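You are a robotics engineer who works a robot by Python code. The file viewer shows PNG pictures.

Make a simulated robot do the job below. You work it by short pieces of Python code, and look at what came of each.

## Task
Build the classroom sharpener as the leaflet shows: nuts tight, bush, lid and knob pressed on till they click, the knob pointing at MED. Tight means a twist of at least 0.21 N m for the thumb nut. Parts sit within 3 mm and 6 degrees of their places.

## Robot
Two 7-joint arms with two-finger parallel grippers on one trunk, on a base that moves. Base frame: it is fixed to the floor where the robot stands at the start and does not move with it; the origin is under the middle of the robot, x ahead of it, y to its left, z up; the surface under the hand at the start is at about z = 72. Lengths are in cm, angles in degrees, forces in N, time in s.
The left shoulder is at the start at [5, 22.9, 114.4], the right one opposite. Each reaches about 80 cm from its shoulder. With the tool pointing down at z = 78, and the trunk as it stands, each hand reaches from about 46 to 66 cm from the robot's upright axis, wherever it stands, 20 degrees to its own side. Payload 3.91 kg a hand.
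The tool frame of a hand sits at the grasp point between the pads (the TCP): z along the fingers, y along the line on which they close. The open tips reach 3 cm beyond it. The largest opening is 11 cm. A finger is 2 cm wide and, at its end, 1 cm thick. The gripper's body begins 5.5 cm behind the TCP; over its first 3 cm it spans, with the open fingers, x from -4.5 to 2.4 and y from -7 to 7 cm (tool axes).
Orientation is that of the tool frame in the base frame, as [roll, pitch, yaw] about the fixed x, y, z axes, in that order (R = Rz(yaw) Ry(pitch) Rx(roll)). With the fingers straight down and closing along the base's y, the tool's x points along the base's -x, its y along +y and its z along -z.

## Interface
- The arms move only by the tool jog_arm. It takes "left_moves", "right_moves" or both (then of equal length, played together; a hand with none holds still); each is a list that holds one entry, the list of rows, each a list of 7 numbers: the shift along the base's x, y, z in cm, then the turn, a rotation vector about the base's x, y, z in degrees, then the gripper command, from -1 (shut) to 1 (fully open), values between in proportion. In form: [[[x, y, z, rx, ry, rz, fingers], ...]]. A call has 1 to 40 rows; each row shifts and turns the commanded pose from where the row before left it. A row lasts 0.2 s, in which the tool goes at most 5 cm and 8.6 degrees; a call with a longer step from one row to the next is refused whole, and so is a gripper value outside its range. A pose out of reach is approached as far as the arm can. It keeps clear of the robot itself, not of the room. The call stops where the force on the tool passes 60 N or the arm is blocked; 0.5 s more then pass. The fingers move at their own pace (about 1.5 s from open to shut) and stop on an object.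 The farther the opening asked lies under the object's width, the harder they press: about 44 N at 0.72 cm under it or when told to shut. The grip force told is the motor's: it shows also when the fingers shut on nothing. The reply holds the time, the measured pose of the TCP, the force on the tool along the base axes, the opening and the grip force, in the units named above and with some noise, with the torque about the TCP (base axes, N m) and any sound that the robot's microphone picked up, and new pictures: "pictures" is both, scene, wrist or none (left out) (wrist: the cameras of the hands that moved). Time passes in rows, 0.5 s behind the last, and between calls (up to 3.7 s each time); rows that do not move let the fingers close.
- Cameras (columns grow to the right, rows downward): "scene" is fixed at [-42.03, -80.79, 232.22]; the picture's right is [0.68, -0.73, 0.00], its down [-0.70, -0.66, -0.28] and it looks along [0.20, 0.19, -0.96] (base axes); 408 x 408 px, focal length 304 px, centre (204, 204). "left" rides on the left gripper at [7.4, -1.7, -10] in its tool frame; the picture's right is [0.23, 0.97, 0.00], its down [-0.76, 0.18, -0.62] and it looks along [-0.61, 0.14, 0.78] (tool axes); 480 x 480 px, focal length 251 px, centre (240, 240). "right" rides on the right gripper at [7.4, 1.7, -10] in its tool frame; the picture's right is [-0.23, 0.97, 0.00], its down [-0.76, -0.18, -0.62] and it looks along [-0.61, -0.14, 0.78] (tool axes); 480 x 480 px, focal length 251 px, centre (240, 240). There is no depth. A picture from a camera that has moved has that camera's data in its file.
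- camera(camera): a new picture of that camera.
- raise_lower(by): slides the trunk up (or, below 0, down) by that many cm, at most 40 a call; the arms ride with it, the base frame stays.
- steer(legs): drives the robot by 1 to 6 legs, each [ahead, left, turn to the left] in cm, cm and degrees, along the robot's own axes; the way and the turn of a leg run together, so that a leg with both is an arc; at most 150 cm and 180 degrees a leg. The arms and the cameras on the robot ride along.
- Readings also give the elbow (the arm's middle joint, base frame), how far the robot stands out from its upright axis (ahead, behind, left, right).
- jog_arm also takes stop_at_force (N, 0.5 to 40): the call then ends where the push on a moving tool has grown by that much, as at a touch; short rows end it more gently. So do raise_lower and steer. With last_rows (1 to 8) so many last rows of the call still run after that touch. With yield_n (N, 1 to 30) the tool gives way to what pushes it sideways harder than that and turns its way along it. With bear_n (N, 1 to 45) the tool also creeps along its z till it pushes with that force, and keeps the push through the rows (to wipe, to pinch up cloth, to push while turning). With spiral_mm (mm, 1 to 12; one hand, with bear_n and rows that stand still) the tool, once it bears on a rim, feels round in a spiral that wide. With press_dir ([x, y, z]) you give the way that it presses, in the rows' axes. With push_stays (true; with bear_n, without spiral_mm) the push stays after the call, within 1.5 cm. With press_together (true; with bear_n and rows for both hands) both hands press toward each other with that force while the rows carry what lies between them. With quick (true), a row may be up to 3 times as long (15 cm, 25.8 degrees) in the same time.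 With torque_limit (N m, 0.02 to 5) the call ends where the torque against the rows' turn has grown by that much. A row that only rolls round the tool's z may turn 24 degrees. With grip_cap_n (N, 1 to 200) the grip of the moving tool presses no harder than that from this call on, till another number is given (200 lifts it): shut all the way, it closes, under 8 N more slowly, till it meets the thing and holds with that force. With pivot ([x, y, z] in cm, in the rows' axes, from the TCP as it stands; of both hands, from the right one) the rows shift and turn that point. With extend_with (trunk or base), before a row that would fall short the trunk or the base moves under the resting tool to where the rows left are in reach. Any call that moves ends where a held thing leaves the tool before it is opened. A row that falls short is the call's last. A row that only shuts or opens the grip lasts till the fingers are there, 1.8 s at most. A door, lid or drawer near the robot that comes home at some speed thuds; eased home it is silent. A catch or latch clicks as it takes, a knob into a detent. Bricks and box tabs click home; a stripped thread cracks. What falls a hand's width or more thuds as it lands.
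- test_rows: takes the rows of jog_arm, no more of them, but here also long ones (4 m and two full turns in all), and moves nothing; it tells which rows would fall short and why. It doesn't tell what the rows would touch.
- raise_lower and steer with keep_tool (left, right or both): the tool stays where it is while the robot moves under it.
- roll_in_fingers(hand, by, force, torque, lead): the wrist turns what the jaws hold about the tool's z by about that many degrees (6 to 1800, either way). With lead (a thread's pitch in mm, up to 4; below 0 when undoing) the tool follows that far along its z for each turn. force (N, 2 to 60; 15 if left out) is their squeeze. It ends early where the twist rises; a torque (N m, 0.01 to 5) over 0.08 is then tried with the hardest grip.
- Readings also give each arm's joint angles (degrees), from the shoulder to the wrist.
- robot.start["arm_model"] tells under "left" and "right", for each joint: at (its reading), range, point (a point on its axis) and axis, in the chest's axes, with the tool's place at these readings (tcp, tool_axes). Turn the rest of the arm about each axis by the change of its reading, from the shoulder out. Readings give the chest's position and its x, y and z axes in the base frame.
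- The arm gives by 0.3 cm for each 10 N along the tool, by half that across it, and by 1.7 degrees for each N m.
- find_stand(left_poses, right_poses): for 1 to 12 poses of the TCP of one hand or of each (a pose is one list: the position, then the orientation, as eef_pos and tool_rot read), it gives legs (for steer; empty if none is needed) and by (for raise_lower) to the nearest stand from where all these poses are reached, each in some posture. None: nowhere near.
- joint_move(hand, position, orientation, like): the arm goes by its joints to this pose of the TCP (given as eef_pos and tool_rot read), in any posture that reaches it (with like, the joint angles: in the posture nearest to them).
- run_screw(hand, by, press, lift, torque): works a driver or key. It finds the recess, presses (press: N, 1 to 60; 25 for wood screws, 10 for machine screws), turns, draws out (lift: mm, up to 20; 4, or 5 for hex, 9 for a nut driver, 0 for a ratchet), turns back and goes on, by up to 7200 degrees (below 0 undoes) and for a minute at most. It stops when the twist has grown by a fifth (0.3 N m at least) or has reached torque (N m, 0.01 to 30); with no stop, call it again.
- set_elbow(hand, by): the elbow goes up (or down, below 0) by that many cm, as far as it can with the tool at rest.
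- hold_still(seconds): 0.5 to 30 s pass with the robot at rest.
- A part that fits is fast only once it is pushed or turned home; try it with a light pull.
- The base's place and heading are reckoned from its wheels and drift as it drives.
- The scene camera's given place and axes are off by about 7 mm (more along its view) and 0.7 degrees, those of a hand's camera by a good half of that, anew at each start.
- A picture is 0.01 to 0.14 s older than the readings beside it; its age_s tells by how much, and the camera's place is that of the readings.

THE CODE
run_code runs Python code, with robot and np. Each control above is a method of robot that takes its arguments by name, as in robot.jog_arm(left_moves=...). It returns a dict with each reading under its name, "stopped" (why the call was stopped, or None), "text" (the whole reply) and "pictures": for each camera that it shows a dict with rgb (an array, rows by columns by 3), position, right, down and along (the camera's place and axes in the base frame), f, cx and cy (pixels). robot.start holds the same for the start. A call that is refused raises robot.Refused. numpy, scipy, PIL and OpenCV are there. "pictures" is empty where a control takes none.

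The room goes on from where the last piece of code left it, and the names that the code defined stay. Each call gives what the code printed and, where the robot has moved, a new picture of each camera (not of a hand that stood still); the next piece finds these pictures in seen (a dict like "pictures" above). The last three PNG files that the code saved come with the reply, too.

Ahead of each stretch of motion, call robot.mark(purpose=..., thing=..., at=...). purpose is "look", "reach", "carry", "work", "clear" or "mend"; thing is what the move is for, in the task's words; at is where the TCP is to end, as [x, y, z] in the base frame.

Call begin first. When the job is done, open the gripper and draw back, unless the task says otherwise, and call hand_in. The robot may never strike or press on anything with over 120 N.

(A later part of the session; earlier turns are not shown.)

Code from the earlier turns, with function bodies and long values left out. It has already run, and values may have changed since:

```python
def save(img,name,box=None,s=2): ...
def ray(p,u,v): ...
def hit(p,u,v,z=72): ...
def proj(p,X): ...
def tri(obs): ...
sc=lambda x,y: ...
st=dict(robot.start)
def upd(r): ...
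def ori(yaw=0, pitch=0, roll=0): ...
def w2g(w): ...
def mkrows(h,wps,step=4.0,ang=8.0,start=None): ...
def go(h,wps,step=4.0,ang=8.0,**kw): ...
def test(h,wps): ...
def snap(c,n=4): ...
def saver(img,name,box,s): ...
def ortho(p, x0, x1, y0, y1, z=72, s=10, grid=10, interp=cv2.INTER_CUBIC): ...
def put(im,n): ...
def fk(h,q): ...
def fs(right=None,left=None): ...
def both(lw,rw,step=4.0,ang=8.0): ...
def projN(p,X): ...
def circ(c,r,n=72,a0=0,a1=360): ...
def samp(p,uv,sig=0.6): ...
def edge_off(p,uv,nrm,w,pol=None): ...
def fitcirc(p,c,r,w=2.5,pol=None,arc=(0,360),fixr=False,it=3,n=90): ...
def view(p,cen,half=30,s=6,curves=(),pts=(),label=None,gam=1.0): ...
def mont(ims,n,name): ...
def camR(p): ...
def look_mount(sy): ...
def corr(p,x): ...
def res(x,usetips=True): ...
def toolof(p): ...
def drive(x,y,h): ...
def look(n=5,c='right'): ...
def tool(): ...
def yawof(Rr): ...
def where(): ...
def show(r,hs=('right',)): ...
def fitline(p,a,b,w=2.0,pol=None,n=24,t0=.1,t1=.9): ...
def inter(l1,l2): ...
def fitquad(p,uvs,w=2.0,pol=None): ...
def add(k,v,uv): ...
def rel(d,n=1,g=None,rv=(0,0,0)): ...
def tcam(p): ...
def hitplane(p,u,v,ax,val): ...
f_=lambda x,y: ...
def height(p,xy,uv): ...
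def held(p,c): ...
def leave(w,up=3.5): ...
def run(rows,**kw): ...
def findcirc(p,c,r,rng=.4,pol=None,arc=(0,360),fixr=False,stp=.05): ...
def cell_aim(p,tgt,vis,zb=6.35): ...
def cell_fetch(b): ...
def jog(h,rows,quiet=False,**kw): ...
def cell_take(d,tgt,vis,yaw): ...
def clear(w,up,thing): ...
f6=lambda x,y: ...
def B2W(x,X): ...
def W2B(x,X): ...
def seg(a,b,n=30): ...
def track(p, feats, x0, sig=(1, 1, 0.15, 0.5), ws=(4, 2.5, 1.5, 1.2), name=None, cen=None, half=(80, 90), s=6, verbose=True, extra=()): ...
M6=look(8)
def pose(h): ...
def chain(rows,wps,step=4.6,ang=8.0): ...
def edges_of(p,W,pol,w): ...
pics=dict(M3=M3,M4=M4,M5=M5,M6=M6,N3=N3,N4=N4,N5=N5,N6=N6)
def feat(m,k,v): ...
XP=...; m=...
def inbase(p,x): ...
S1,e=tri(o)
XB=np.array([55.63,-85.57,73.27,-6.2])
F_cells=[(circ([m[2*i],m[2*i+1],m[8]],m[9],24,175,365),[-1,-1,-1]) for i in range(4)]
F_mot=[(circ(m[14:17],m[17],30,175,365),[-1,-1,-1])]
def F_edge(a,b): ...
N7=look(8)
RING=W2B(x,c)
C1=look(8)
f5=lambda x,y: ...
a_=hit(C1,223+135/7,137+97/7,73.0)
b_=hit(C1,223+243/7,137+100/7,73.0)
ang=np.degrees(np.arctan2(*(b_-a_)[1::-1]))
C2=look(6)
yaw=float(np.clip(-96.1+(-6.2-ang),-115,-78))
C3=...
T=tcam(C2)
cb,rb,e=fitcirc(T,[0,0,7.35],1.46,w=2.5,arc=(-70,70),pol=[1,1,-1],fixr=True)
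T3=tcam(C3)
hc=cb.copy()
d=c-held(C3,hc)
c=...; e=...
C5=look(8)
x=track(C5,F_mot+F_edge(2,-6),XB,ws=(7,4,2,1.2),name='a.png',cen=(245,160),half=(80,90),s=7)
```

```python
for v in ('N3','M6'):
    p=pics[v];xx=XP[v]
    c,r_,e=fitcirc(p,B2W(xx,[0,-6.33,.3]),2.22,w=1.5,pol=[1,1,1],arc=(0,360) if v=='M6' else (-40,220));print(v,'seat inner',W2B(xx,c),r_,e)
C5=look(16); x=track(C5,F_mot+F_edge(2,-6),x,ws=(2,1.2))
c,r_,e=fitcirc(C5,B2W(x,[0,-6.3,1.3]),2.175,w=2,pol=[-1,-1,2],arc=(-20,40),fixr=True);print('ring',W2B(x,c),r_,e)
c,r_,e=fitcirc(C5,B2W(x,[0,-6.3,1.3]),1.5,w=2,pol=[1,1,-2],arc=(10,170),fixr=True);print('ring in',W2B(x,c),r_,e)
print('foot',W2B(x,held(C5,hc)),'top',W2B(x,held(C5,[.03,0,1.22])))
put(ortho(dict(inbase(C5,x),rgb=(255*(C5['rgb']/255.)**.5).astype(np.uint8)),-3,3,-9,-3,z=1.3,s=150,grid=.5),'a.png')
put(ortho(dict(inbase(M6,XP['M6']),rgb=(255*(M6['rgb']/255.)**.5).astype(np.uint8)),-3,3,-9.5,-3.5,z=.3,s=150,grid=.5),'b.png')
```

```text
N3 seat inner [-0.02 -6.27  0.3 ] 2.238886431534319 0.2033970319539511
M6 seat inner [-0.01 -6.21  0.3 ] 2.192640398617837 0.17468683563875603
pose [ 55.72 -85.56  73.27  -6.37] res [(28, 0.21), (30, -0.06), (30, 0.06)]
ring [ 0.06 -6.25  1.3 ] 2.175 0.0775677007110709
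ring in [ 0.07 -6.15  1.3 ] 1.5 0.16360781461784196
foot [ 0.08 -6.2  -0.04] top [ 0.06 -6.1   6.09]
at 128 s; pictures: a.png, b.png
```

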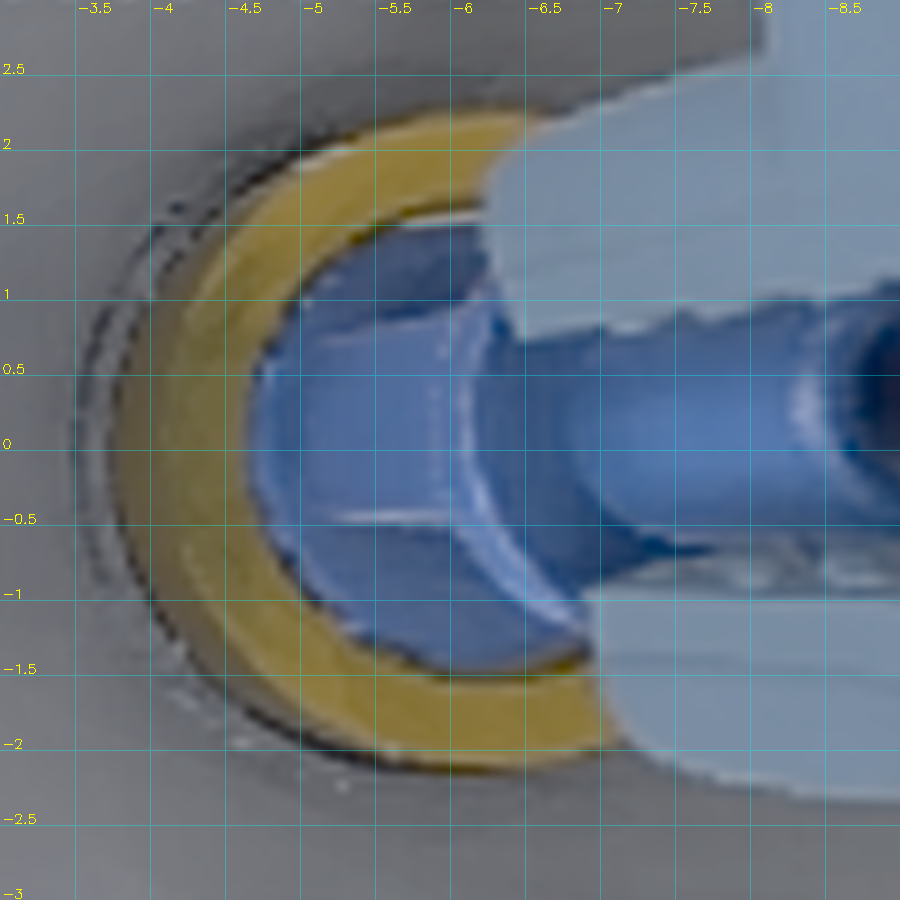

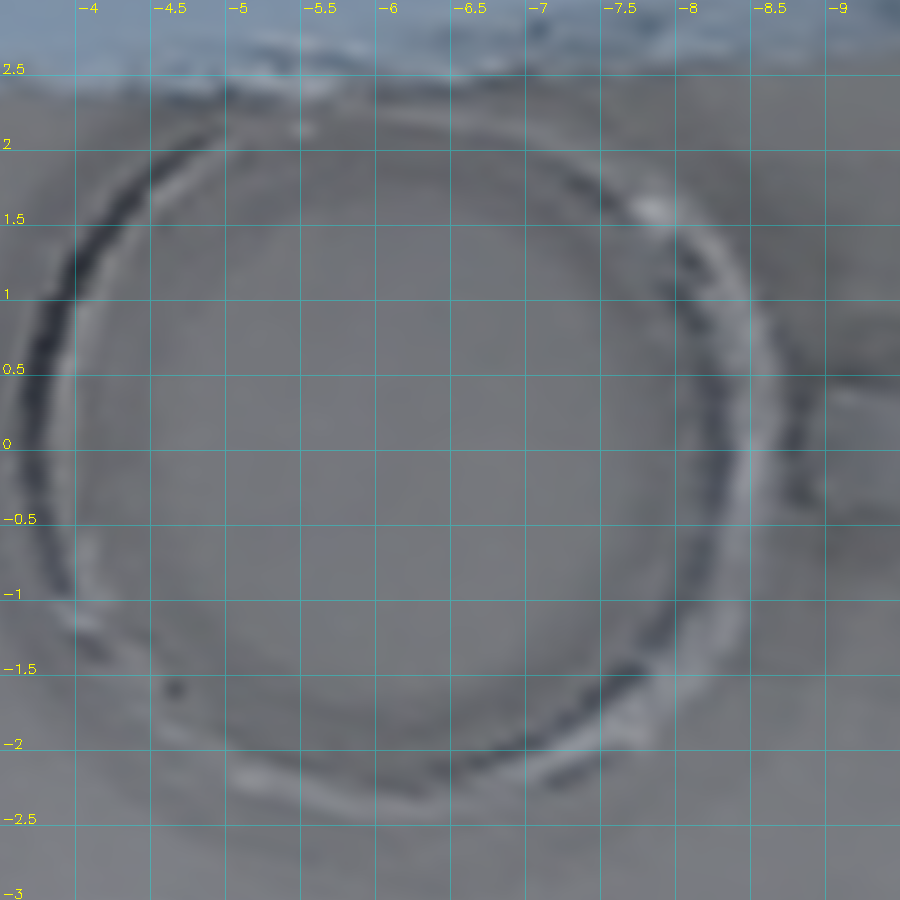

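```python
robot.mark(purpose='clear',thing='cutter',at=[54.95,-91.8,85.5])
r=jog('right',rel([-0.06,-0.08,0.0],1)+rel([0,0,0],1,g=w2g(2.4))+rel([0,0,4.9],2,g=w2g(2.4)))
C6=look(10)
x=track(C6,F_mot+F_edge(3,-7),XB,ws=(7,4,2,1.2),name='a.png',cen=(245,140),half=(70,110),s=6,extra=[circ([0,-6.3,6.12],.65,20),circ([0,-6.3,1.3],2.17,40),circ([0,-9.62,S1[2]],.28,16)]);XP['C6']=x
c,r_,e=fitcirc(C6,B2W(x,[0,-6.3,6.12]),.45,w=2,pol=[0,.5,1]);print('cutter top',W2B(x,c),r_,e)
for uv in [(400,22),(470,42)]:
    print(fitcirc(C1,hit(C1,*uv,75.9),.4,w=3,pol=[1,.3,0]))
```

```text
t 129.5 stopped: None
right F [-0.4, 0.0, 0.0] T [0.01, -0.02, -0.02] w 2.47 gf 0.1 q [73.1, 115.1, -89.5, 62.4, -76.8, 80.2, -117.5] chest z 105.62
TCP [ 54.91 -91.92  85.28] yaw -81.42 lean(deg) x -0.03 y -0.00
pose [ 55.5  -85.46  73.37  -6.36] res [(30, 0.23), (29, -0.19), (29, 0.06)]
cutter top [ 0.09 -6.19  6.12] 0.423719995173523 0.1519381399402001
(array([ 47.6 , -21.22,  75.9 ]), np.float64(0.4455803026553376), 0.1505298899114258)
(array([ 51.32, -23.33,  75.9 ]), np.float64(0.4442848936523694), 0.12885482124125602)
at 129 s; pictures: scene, right, a.png
```

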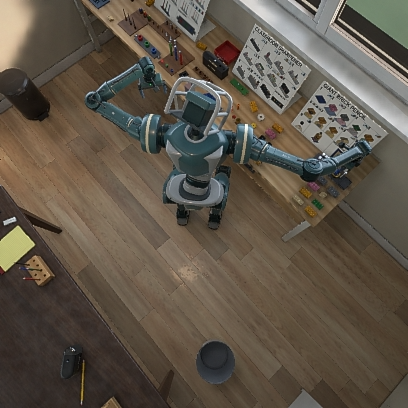

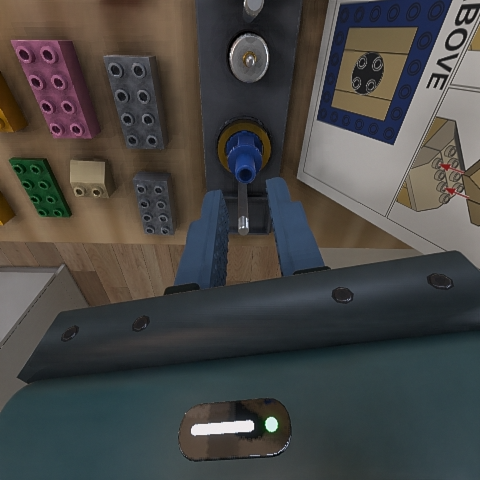

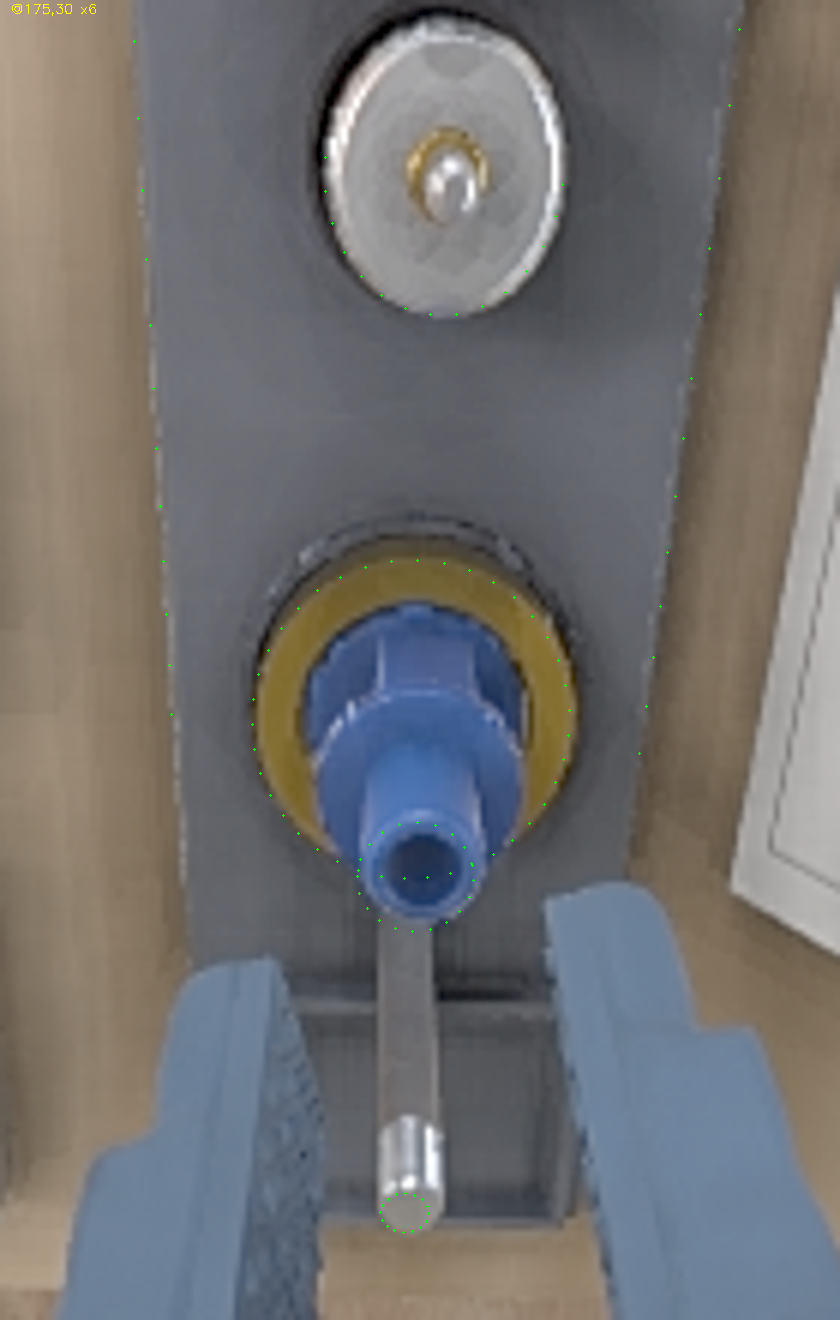

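```python
b=[51.3,-23.3]
robot.mark(purpose='reach',thing='spacer',at=[b[0],b[1]-.35,77.9])
r=run(chain([],[([54.5,-80,86.5],None,w2g(2.8)),([52,-36,85],ori(-96)),([b[0],b[1]-3.3,82.8],None,None,3.2),([b[0],b[1]-.35,81],None,None,1.8)]))
D1=look(8); put(view(D1,(245,160),(150,100),5),'a.png')
```

```text
t 133.7 stopped: None
right F [-0.6, 0.4, 0.1] T [-0.02, 0.01, 0.02] w 2.82 gf 0.2 q [70.7, 42.4, -75.8, 100.6, -103.6, 93.5, 6.8] chest z 106.45
TCP [ 51.37 -23.44  81.1 ] yaw -96.04 lean(deg) x -0.12 y 0.02
at 134 s; pictures: scene, right, a.png
```

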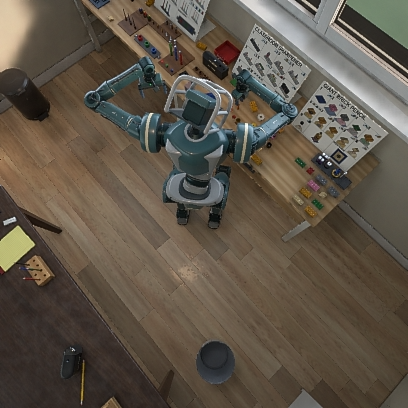

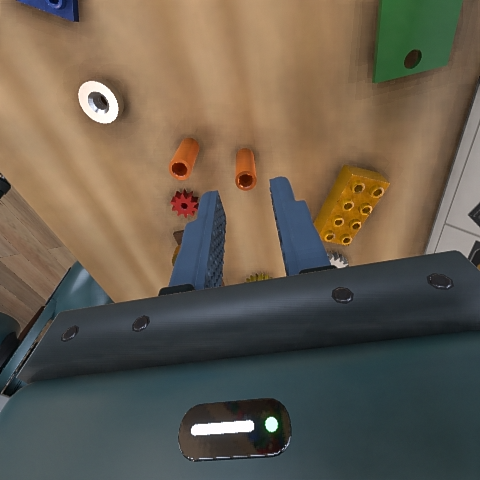

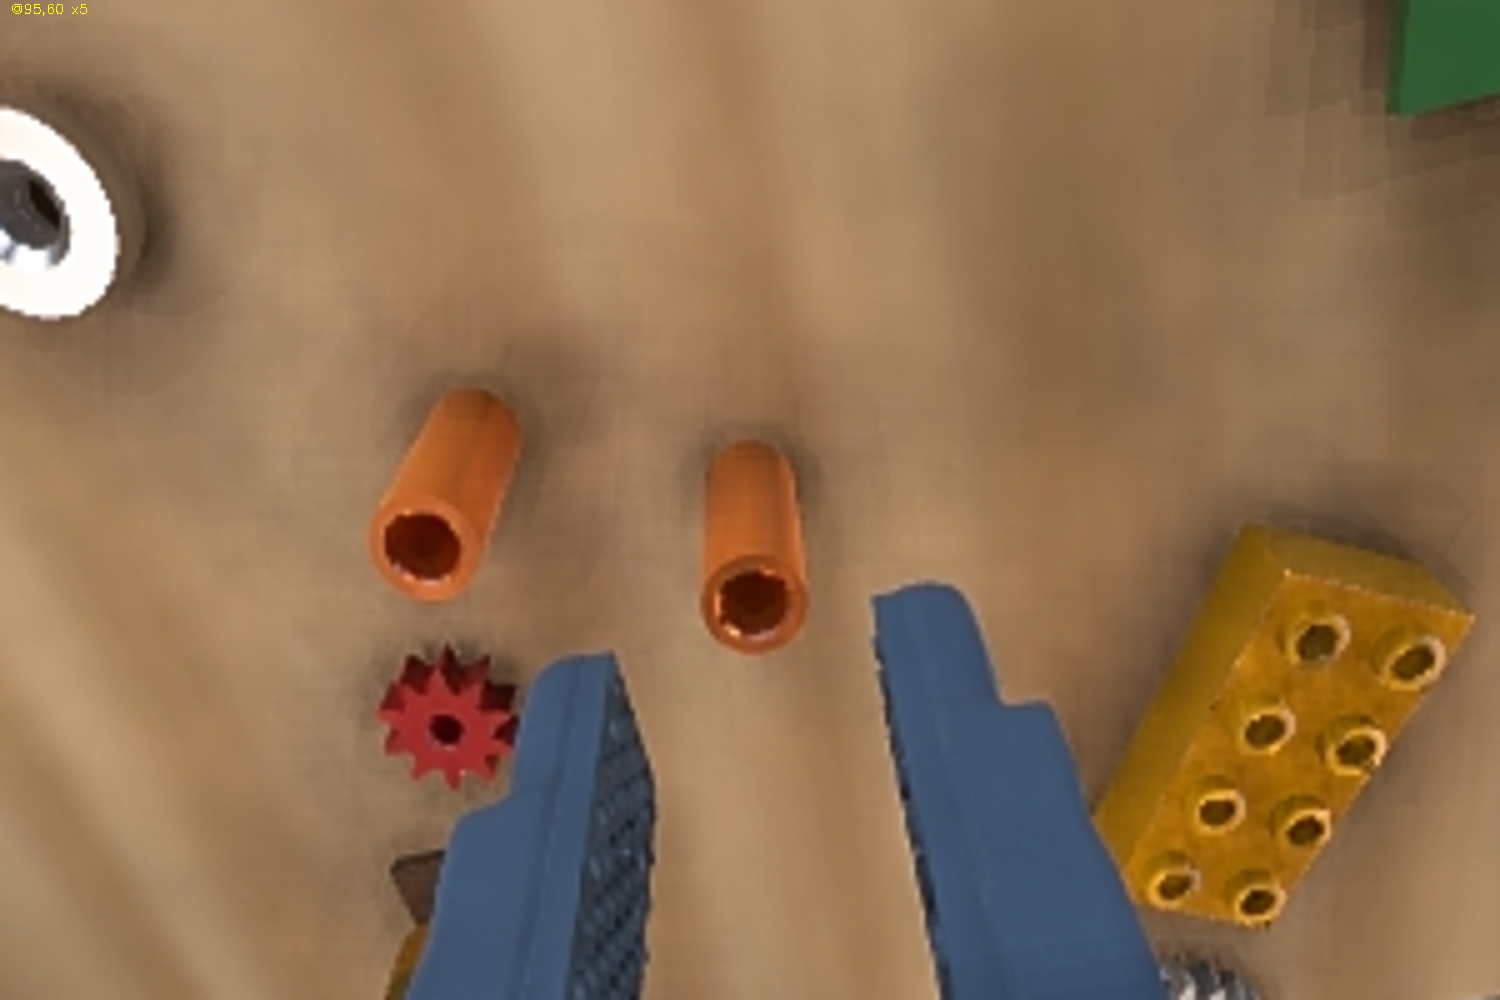

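```python
def spacer_meas(p,uv):
    c,r_,e=fitcirc(p,hit(p,*uv,75.9),.62,w=1.5,arc=(170,370),pol=[-1,0,1.5]);print('top',c,r_,e)
    ci,ri,e=fitcirc(p,c,.42,w=1.5,pol=[1,.5,0]);print('hole',ci,ri,e)
    cf,rf,e=fitcirc(p,[c[0],c[1],72],r_,w=2,arc=(10,160),pol=[-1,.5,1.5],fixr=True);print('foot',cf,e)
    put(view(p,c+[0,0,-2],28,10,[circ(c,r_,30),circ(ci,ri,20),circ(cf,rf,30)]),'c.png'); return c,r_
c,rs=spacer_meas(D1,(95+755/5,60+603/5))
t0,Q=toolof(D1); d=c-Q.apply([.35,0,0])-t0; print(d)
def spacer_take(d,tb):
    r=jog('right',rel([d[0],d[1],-1.5],2)+rel([0,0,d[2]+1.95+1.5],2)+rel([0,0,0],1,g=w2g(0.55)))
    Dg=look(8)
    if not 1.0<st['right_gripper_width']<1.4: return Dg,None
    T=tcam(Dg);zb=(toolof(Dg)[0][2]+st['right_eef_pos'][2])/2-72
    cb,rb,e=findcirc(T,[0.3,0,zb],rs,rng=.3,arc=(-70,70),pol=[-1,.5,1.5],fixr=True);ct,rt,e2=findcirc(T,[cb[0],0,zb-3.9],.42,rng=.2,pol=[1,.5,0]);print('in hand',cb,e,ct,rt,e2)
    put(view(T,(246,186),32,9,[circ(cb,rb,30),circ(ct,rt,20)]),'b.png')
    t=B2W(XB,tb)-ori(-96).apply([cb[0],cb[1],0]); z=t[2]+zb
    robot.mark(purpose='carry',thing='spacer',at=[t[0],t[1],79.2])
    p0=pose('right')[0]
    r=run(chain(rel([0,0,3.5],1),[(p0+[.5,-4,8],None),([53,-45,89.5],None),([t[0]+.3,t[1]+8,z+2.3],ori(-96)),([t[0],t[1]+2,z+2],None,None,3.1),([t[0],t[1],z+1.4],None,None,1.1)]))
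    return Dg,cb
if np.linalg.norm(d[:2])<.5:
    D2,hc=spacer_take(d,S1)
    D3=look(10)
    x=track(D3,F_cells+F_edge(7.5,-.5),XB,ws=(7,4,2,1.2),name='a.png',cen=(245,140),half=(70,100),s=7,extra=[circ(S1,.28,16),circ(S1-[0,0,1.1],.35,16)])
    print(B2W(x,S1)-held(D3,hc))
```

```text
top [ 51.4  -23.32  75.9 ] 0.6913836902743259 0.08399785851301989
hole [ 51.4  -23.28  75.9 ] 0.4394867372565525 0.16941631478786973
foot [ 51.42 -23.17  72.  ] 0.17394224376181996
[-0.01 -0.23 -5.2 ]
t 135.6 stopped: None
right F [0.9, 0.6, 0.4] T [0.03, 0.0, -0.01] w 1.25 gf 33.2 q [67.5, 42.5, -77.4, 99.8, -106.6, 89.9, 6.2] chest z 106.45
TCP [ 51.28 -23.81  77.86] yaw -95.90 lean(deg) x -0.10 y 0.07
in hand [0.51 0.04 5.88] 0.17257347864810285 [ 0.39 -0.01  1.98] 0.44830865034978534 0.17938711186496206
t 139.6 stopped: None
right F [-0.1, -0.3, 0.5] T [0.02, -0.01, -0.02] w 1.25 gf 33.0 q [71.8, 118.2, -81.7, 80.8, -80.3, 83.8, -86.6] chest z 106.28
TCP [ 55.69 -84.    88.47] yaw -96.00 lean(deg) x -0.13 y 0.06
pose [ 55.53 -85.47  73.25  -6.09] res [(23, -0.06), (24, 0.07), (23, 0.06), (24, -0.17), (30, 0.08), (30, 0.07)]
[-0.03  0.12 -1.4 ]
at 140 s; pictures: scene, right, c.png, b.png, a.png
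```

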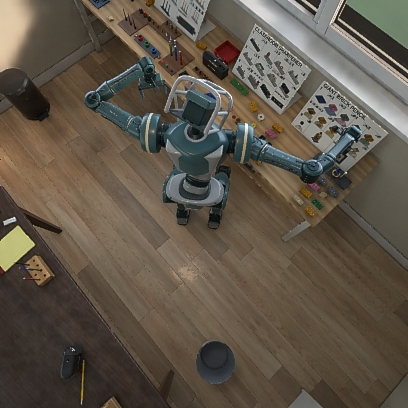

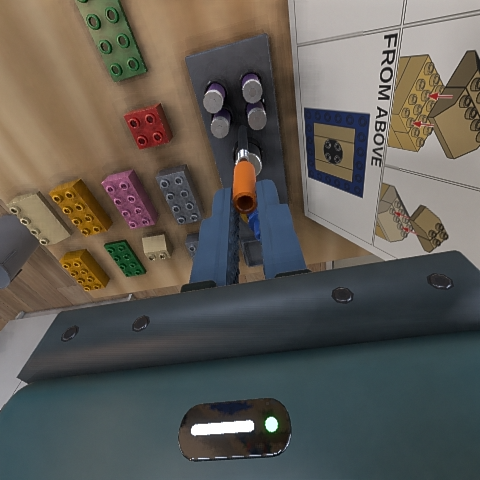

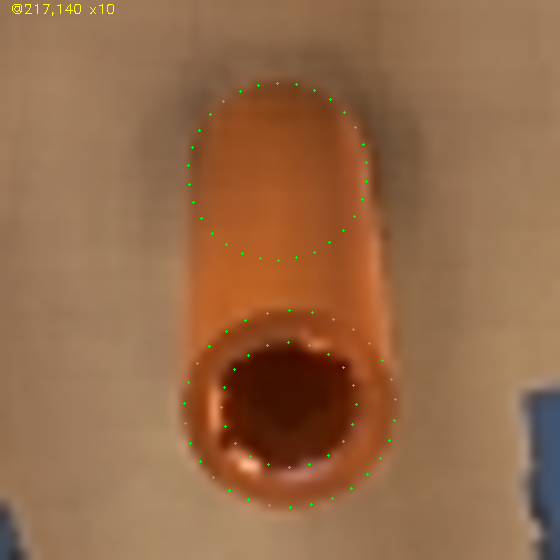

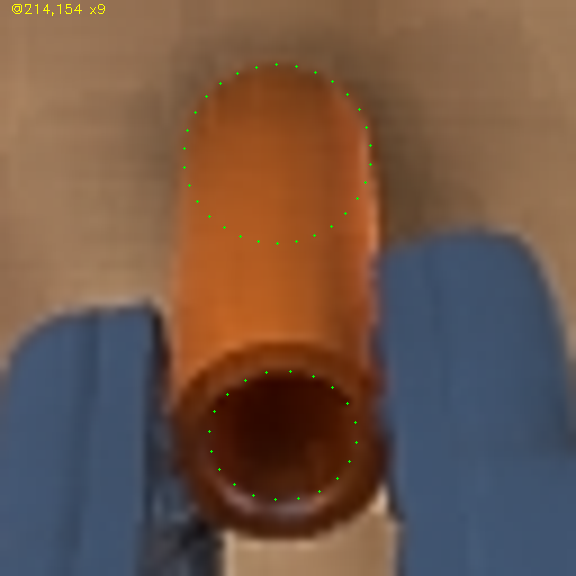

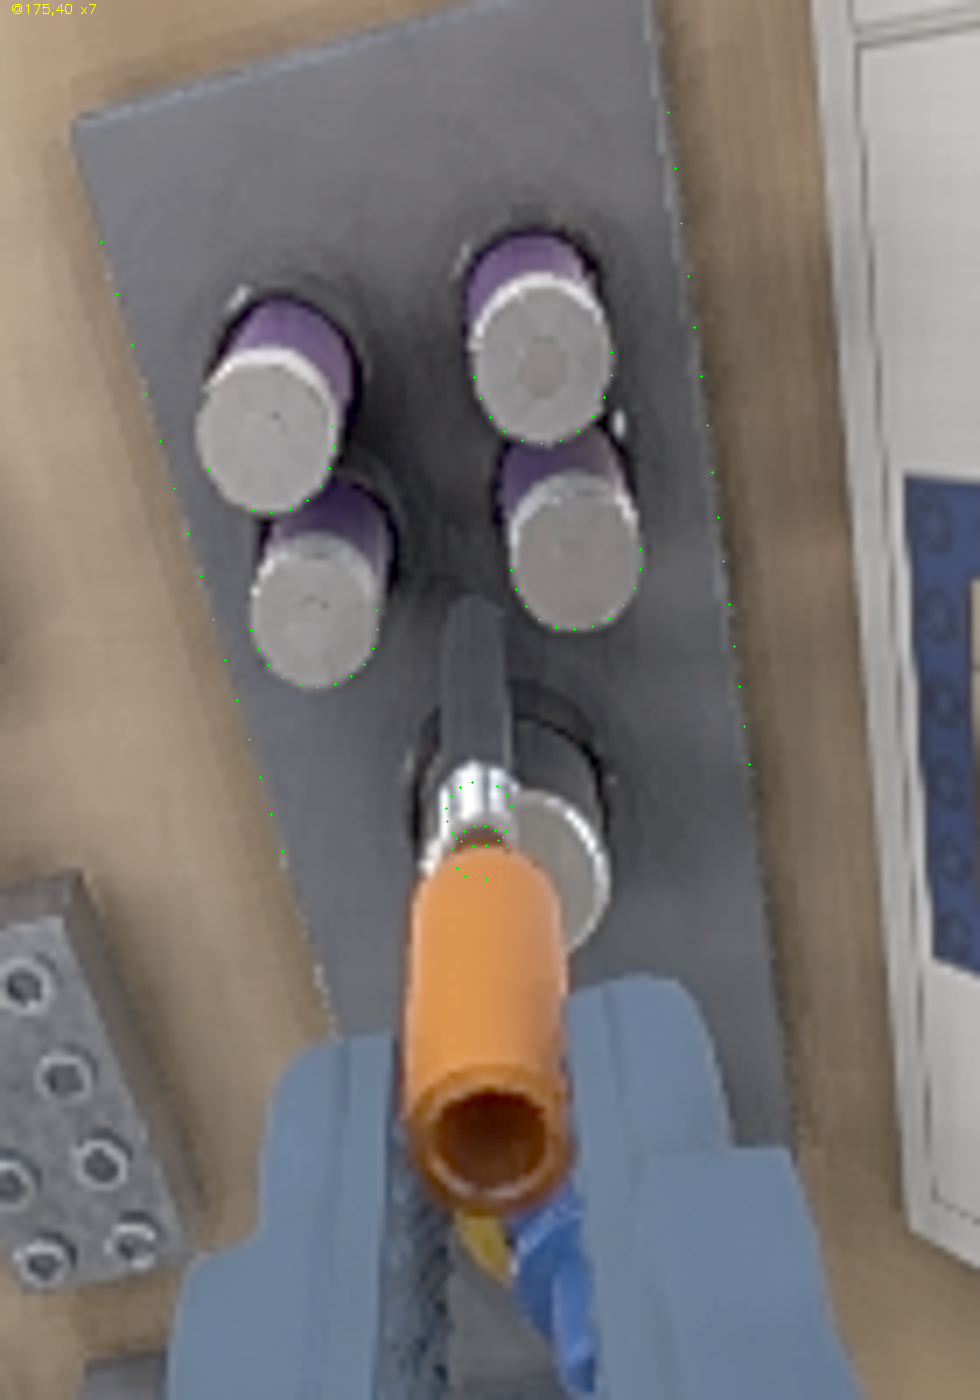

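```python
robot.mark(purpose='work',thing='spacer',at=[55.75,-83.85,80.1])
r=jog('right',rel([0.0,0.11,-0.6],1)+rel([0,0,-1.3],6)+rel([0,0,-1.2],3),stop_at_force=3.5)
D4=look(8)
x=track(D4,F_cells+F_edge(7.5,-.5),XB,ws=(7,4,2,1.2),name='a.png',cen=(245,150),half=(60,80),s=7)
print(B2W(x,S1)-held(D4,hc))
```

```text
t 142.2 stopped: None
right F [0.6, -1.6, 0.7] T [-0.05, 0.03, -0.01] w 1.24 gf 33.4 q [73.7, 117.2, -87.9, 81.2, -80.9, 79.0, -85.9] chest z 106.33
TCP [ 55.77 -83.77  85.3 ] yaw -96.02 lean(deg) x -0.04 y -0.04
pose [ 55.62 -85.44  73.24  -6.02] res [(22, -0.02), (24, -0.16), (23, -0.04), (24, 0.01), (30, 0.19), (30, -0.0)]
[-0.03 -0.07  1.75]
at 142 s; pictures: scene, right, a.png
```

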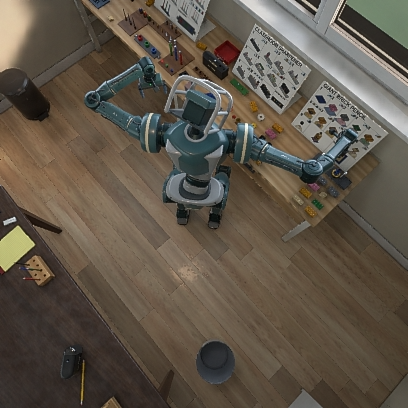

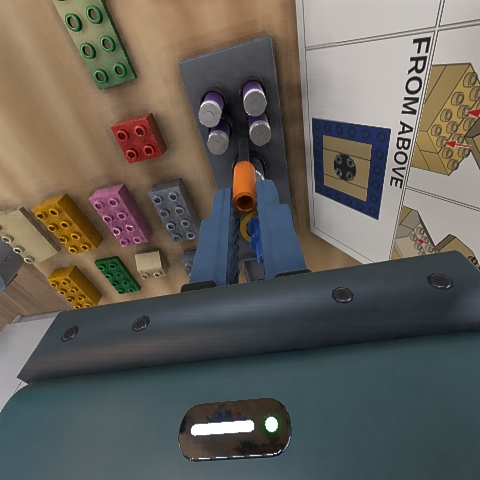

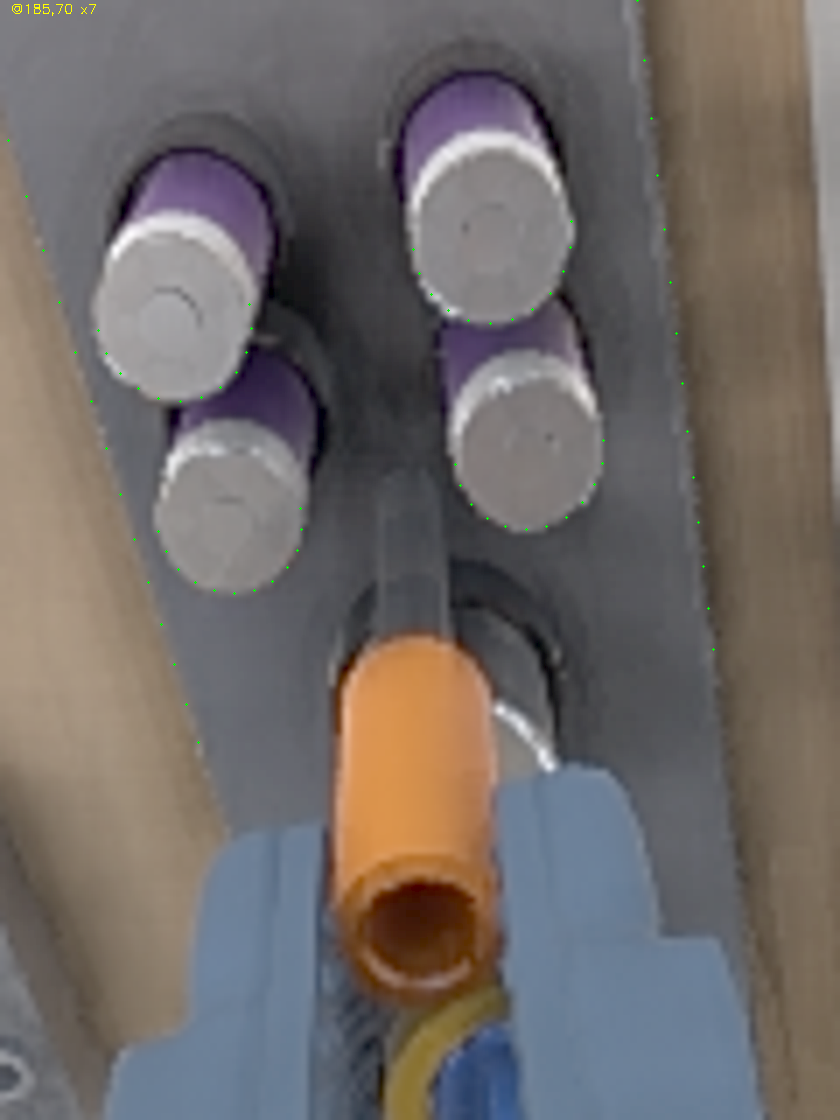

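```python
r=jog('right',rel([0.01,-0.06,-.5],1)+rel([0,0,-4.6],10),stop_at_force=6)
D5=look(8)
x=track(D5,F_cells+F_edge(7.5,1.5),XB,ws=(7,4,2,1.2),name='a.png',cen=(245,150),half=(70,90),s=6)
print(B2W(x,[S1[0],S1[1],0])-held(D5,hc))
```

```text
t 144.8 stopped: None
right F [-0.6, -0.8, 0.1] T [-0.08, 0.06, 0.04] w 1.24 gf 32.8 q [73.7, 114.6, -97.0, 79.5, -78.9, 70.1, -86.7] chest z 106.33
TCP [ 55.88 -83.98  80.14] yaw -95.91 lean(deg) x -0.10 y 0.02
pose [ 55.67 -85.65  73.1   -6.04] res [(21, 0.05), (24, -0.12), (18, 0.06), (24, -0.05), (27, -0.06), (30, 0.08)]
[-0.08 -0.07 -1.17]
at 145 s; pictures: scene, right, a.png
```

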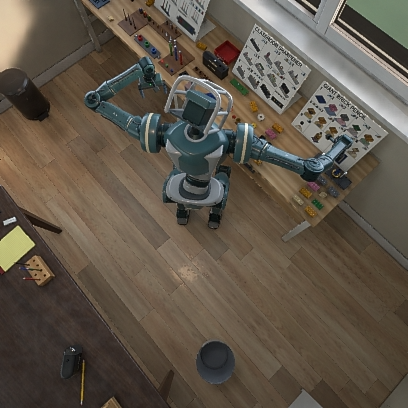

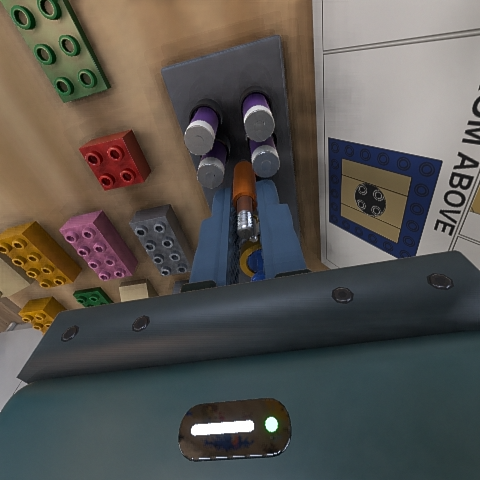

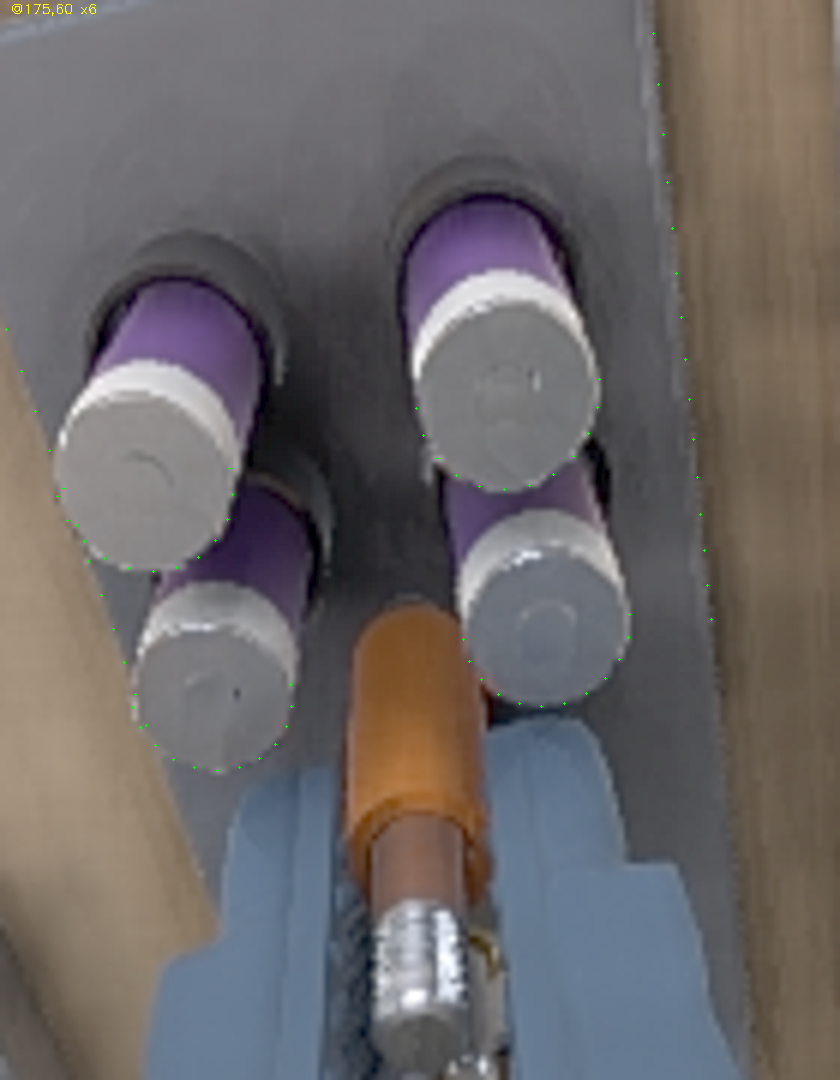

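```python
clear(2.1,5.2,'spacer')
D6=look(8)
x=track(D6,F_cells+F_edge(7.5,-.5),XB,ws=(7,4,2,1.2),name='b.png',cen=(245,150),half=(50,70),s=8,extra=[circ([S1[0],S1[1],0],.69,24),circ([S1[0],S1[1],4.0],.69,24)])
b=[47.68,-21.2]
robot.mark(purpose='reach',thing='spacer',at=[b[0],b[1],77.9])
r=run(chain([],[([54.5,-76,86],None,w2g(2.8)),([49,-34,85],ori(-96)),([b[0]+.2,b[1]-3,82.8],None,None,3.2),([b[0],b[1],81],None,None,1.8)]))
D7=look(8); c,rs=spacer_meas(D7,proj(D7,findcirc(D7,[b[0],b[1],75.9],.44,pol=[1,.5,0],rng=.6)[0]))
t0,Q=toolof(D7); d=c-t0; print(d)
```

```text
pose [ 55.54 -85.49  73.39  -6.06] res [(22, 0.02), (24, -0.12), (23, 0.09), (24, -0.12), (30, 0.2), (29, 0.08)]
t 150.1 stopped: None
right F [0.1, 0.6, -0.9] T [0.01, 0.01, 0.0] w 2.86 gf 0.0 q [73.4, 38.2, -80.7, 103.2, -102.7, 92.1, 14.5] chest z 106.26
TCP [ 47.7  -21.06  80.7 ] yaw -96.01 lean(deg) x -0.06 y -0.12
top [ 47.75 -21.22  75.9 ] 0.6963763856965307 0.12749343977310532
hole [ 47.73 -21.16  75.9 ] 0.4590614074884091 0.09152886244596664
foot [ 47.78 -21.07  72.  ] 0.07184770200759358
[ 0.05 -0.16 -4.8 ]
at 150 s; pictures: scene, right, b.png, c.png
```

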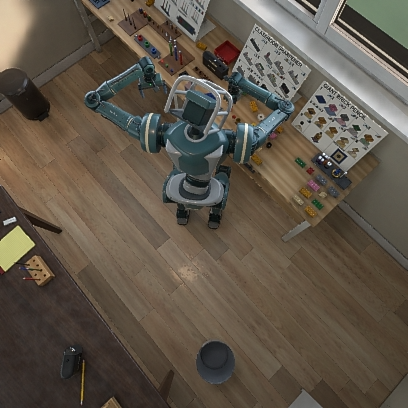

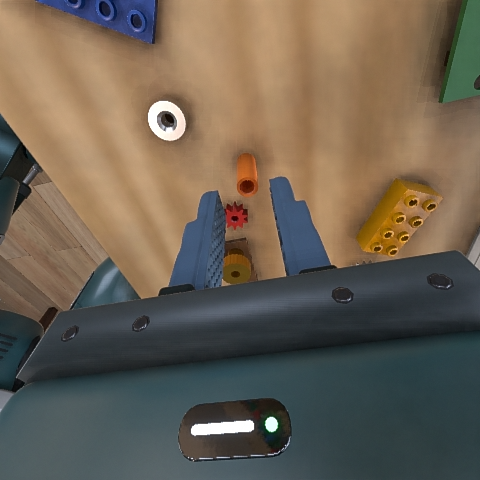

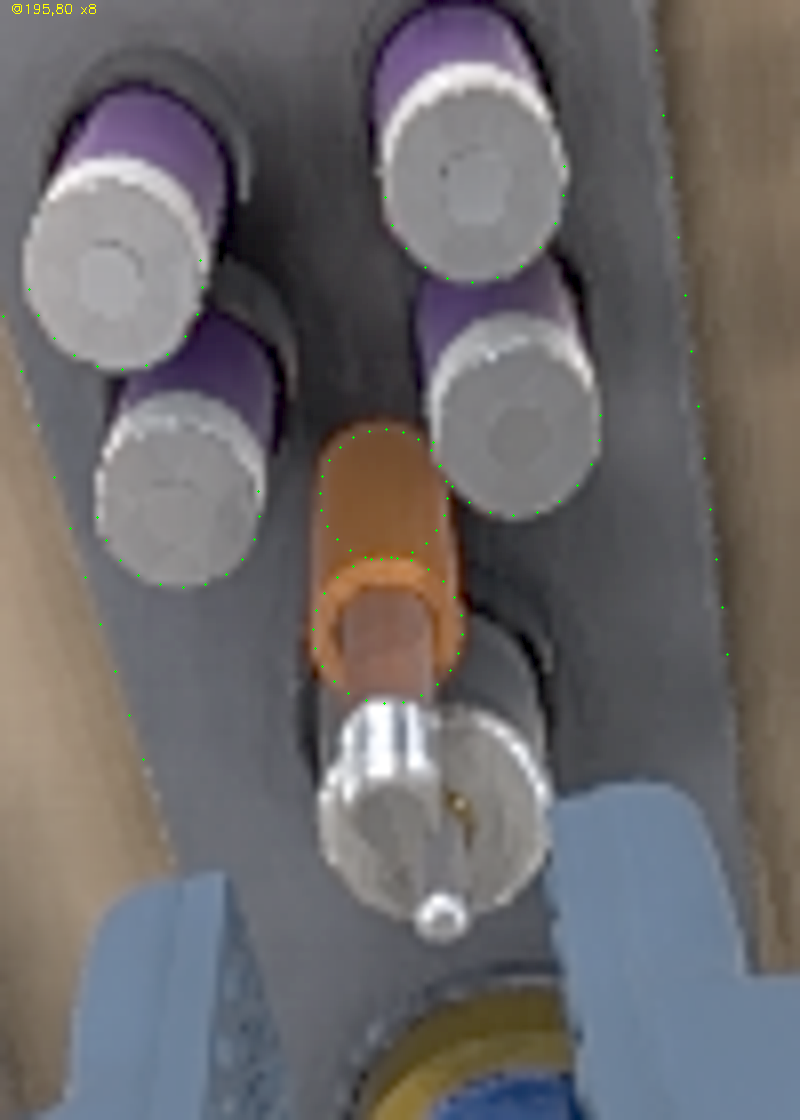

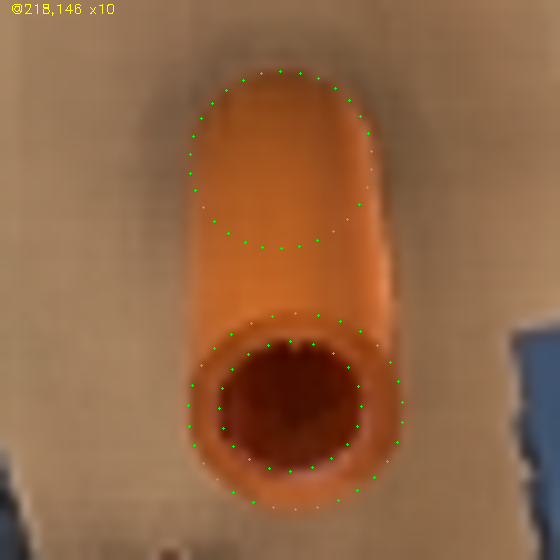

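```python
o=[(inbase(N7,XP['N7']),155+484/5,5+1105/5),(inbase(C6,XP['C6']),175+407/6,30+1213/6)]
S2s=[hit(*q,S1[2]) for q in o];print(S2s); S2=np.mean(S2s,0)
D8,hc=spacer_take(d,S2)
D9=look(10)
xx=XP['C6']
c,r_,e=fitcirc(C6,B2W(xx,[0.05,-6.25,1.3]),2.175,w=2,pol=[-1,-1,2],arc=(140,220));c2,r2,e=fitcirc(C6,B2W(xx,[0.05,-6.25,1.3]),2.175,w=2,pol=[-1,-1,2],arc=(-40,40));print(W2B(xx,c),W2B(xx,c2))
CUT=np.array([0.09,-6.19,6.12])
F_cut=[(circ(CUT,.424,24),[0,.5,1])]
x=track(D9,F_cut+F_edge(0,-12),XB,ws=(7,4,2,1.2),name='a.png',cen=(245,120),half=(70,115),s=6,extra=[circ(S2,.28,16),circ(S2-[0,0,1.1],.35,16),circ(m[14:17],1.18,30),circ([0.05,-6.25,1.3],2.175,40)])
print(B2W(x,S2)-held(D9,hc))
```

```text
[array([ 0.03, -9.59,  7.93]), array([ 0.03, -9.62,  7.93])]
t 152.0 stopped: None
right F [0.5, 0.0, -0.3] T [-0.01, -0.01, 0.01] w 1.27 gf 34.7 q [70.7, 38.3, -82.3, 101.9, -105.5, 89.0, 13.5] chest z 106.26
TCP [ 47.73 -21.35  77.94] yaw -96.03 lean(deg) x -0.10 y -0.03
in hand [0.1  0.03 5.85] 0.17133102442649598 [-0.03 -0.04  1.95] 0.43026140148691777 0.196052591797183
t 156.9 stopped: None
right F [0.4, 0.0, 0.3] T [0.0, 0.02, 0.0] w 1.27 gf 33.8 q [76.5, 113.5, -85.1, 53.3, -81.3, 87.2, -109.4] chest z 106.28
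TCP [ 54.54 -95.03  88.72] yaw -96.01 lean(deg) x 0.04 y 0.13
[ 0.12 -6.25  1.3 ] [ 0.09 -6.25  1.3 ]
pose [ 55.68 -85.55  73.51  -6.09] res [(24, 0.19), (30, 0.06), (27, -0.06)]
[ 0.1  -0.18 -1.42]
at 157 s; pictures: scene, right, b.png, a.png
```

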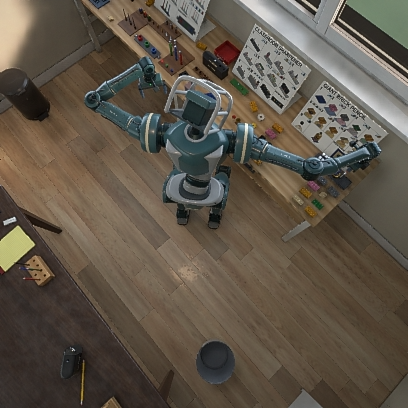

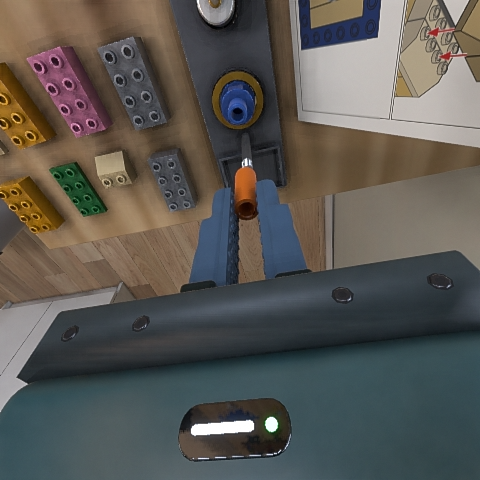

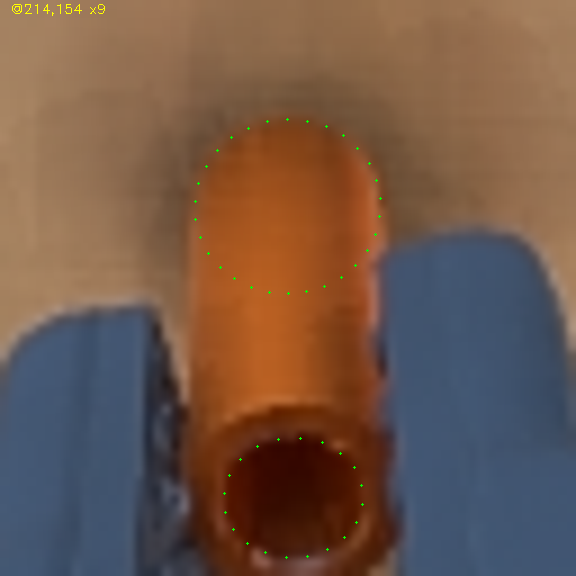

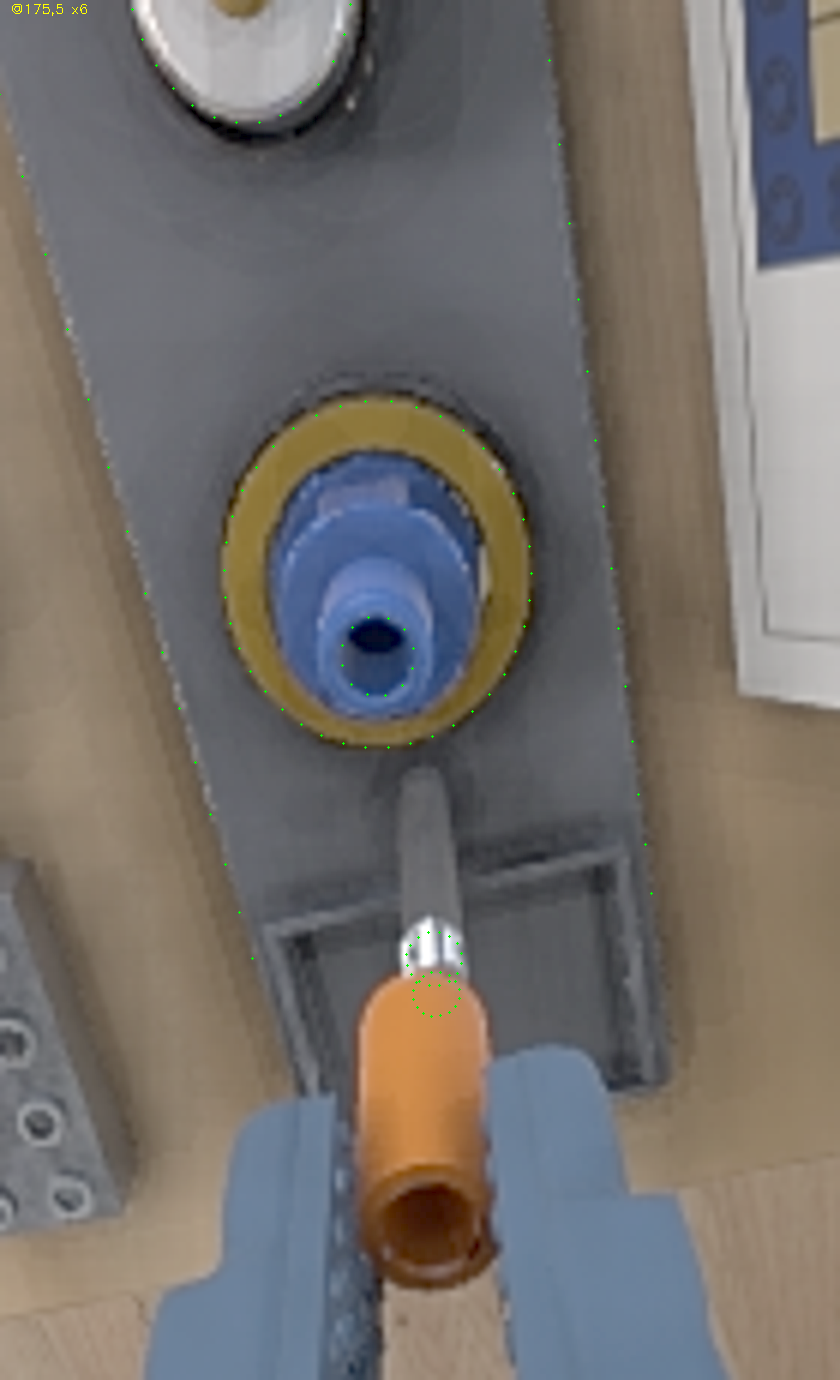

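```python
robot.mark(purpose='work',thing='spacer',at=[54.6,-95.2,79.2])
r=jog('right',rel([0.11,-0.22,-0.6],1)+rel([0,0,-1.3],6)+rel([0,0,-1.2],3),stop_at_force=3.5)
D10=look(8)
F_ring=[(circ([0.07,-6.25,1.3],2.175,40),[-1,-1,2])]
x=track(D10,F_cut+F_ring+F_edge(-1,-11),XB,ws=(7,4,2,1.2),name='a.png',cen=(245,140),half=(60,90),s=7)
d=B2W(x,S2)-held(D10,hc);print(d)
```

```text
t 159.7 stopped: stopped in row 10 (right hand): the force on the tool changed by as much as was asked; the commanded pose now lies on the row's line, as far along as the tool got
right F [-1.2, -1.0, 0.3] T [-0.01, 0.05, 0.03] w 1.27 gf 34.7 q [79.8, 111.8, -91.7, 51.1, -80.1, 84.0, -110.5] chest z 106.08
  > stopped in row 10 (right hand): the force on the tool changed by as much as was asked; the commanded pose now lies on the row's line, as far along as the tool got
TCP [ 54.61 -95.25  85.79] yaw -96.15 lean(deg) x -0.28 y 0.14
pose [ 55.56 -85.49  73.5   -6.33] res [(24, 0.11), (40, 0.02), (30, 0.21), (29, -0.21)]
[-0.09  0.1   1.5 ]
at 160 s; pictures: scene, right, a.png
```

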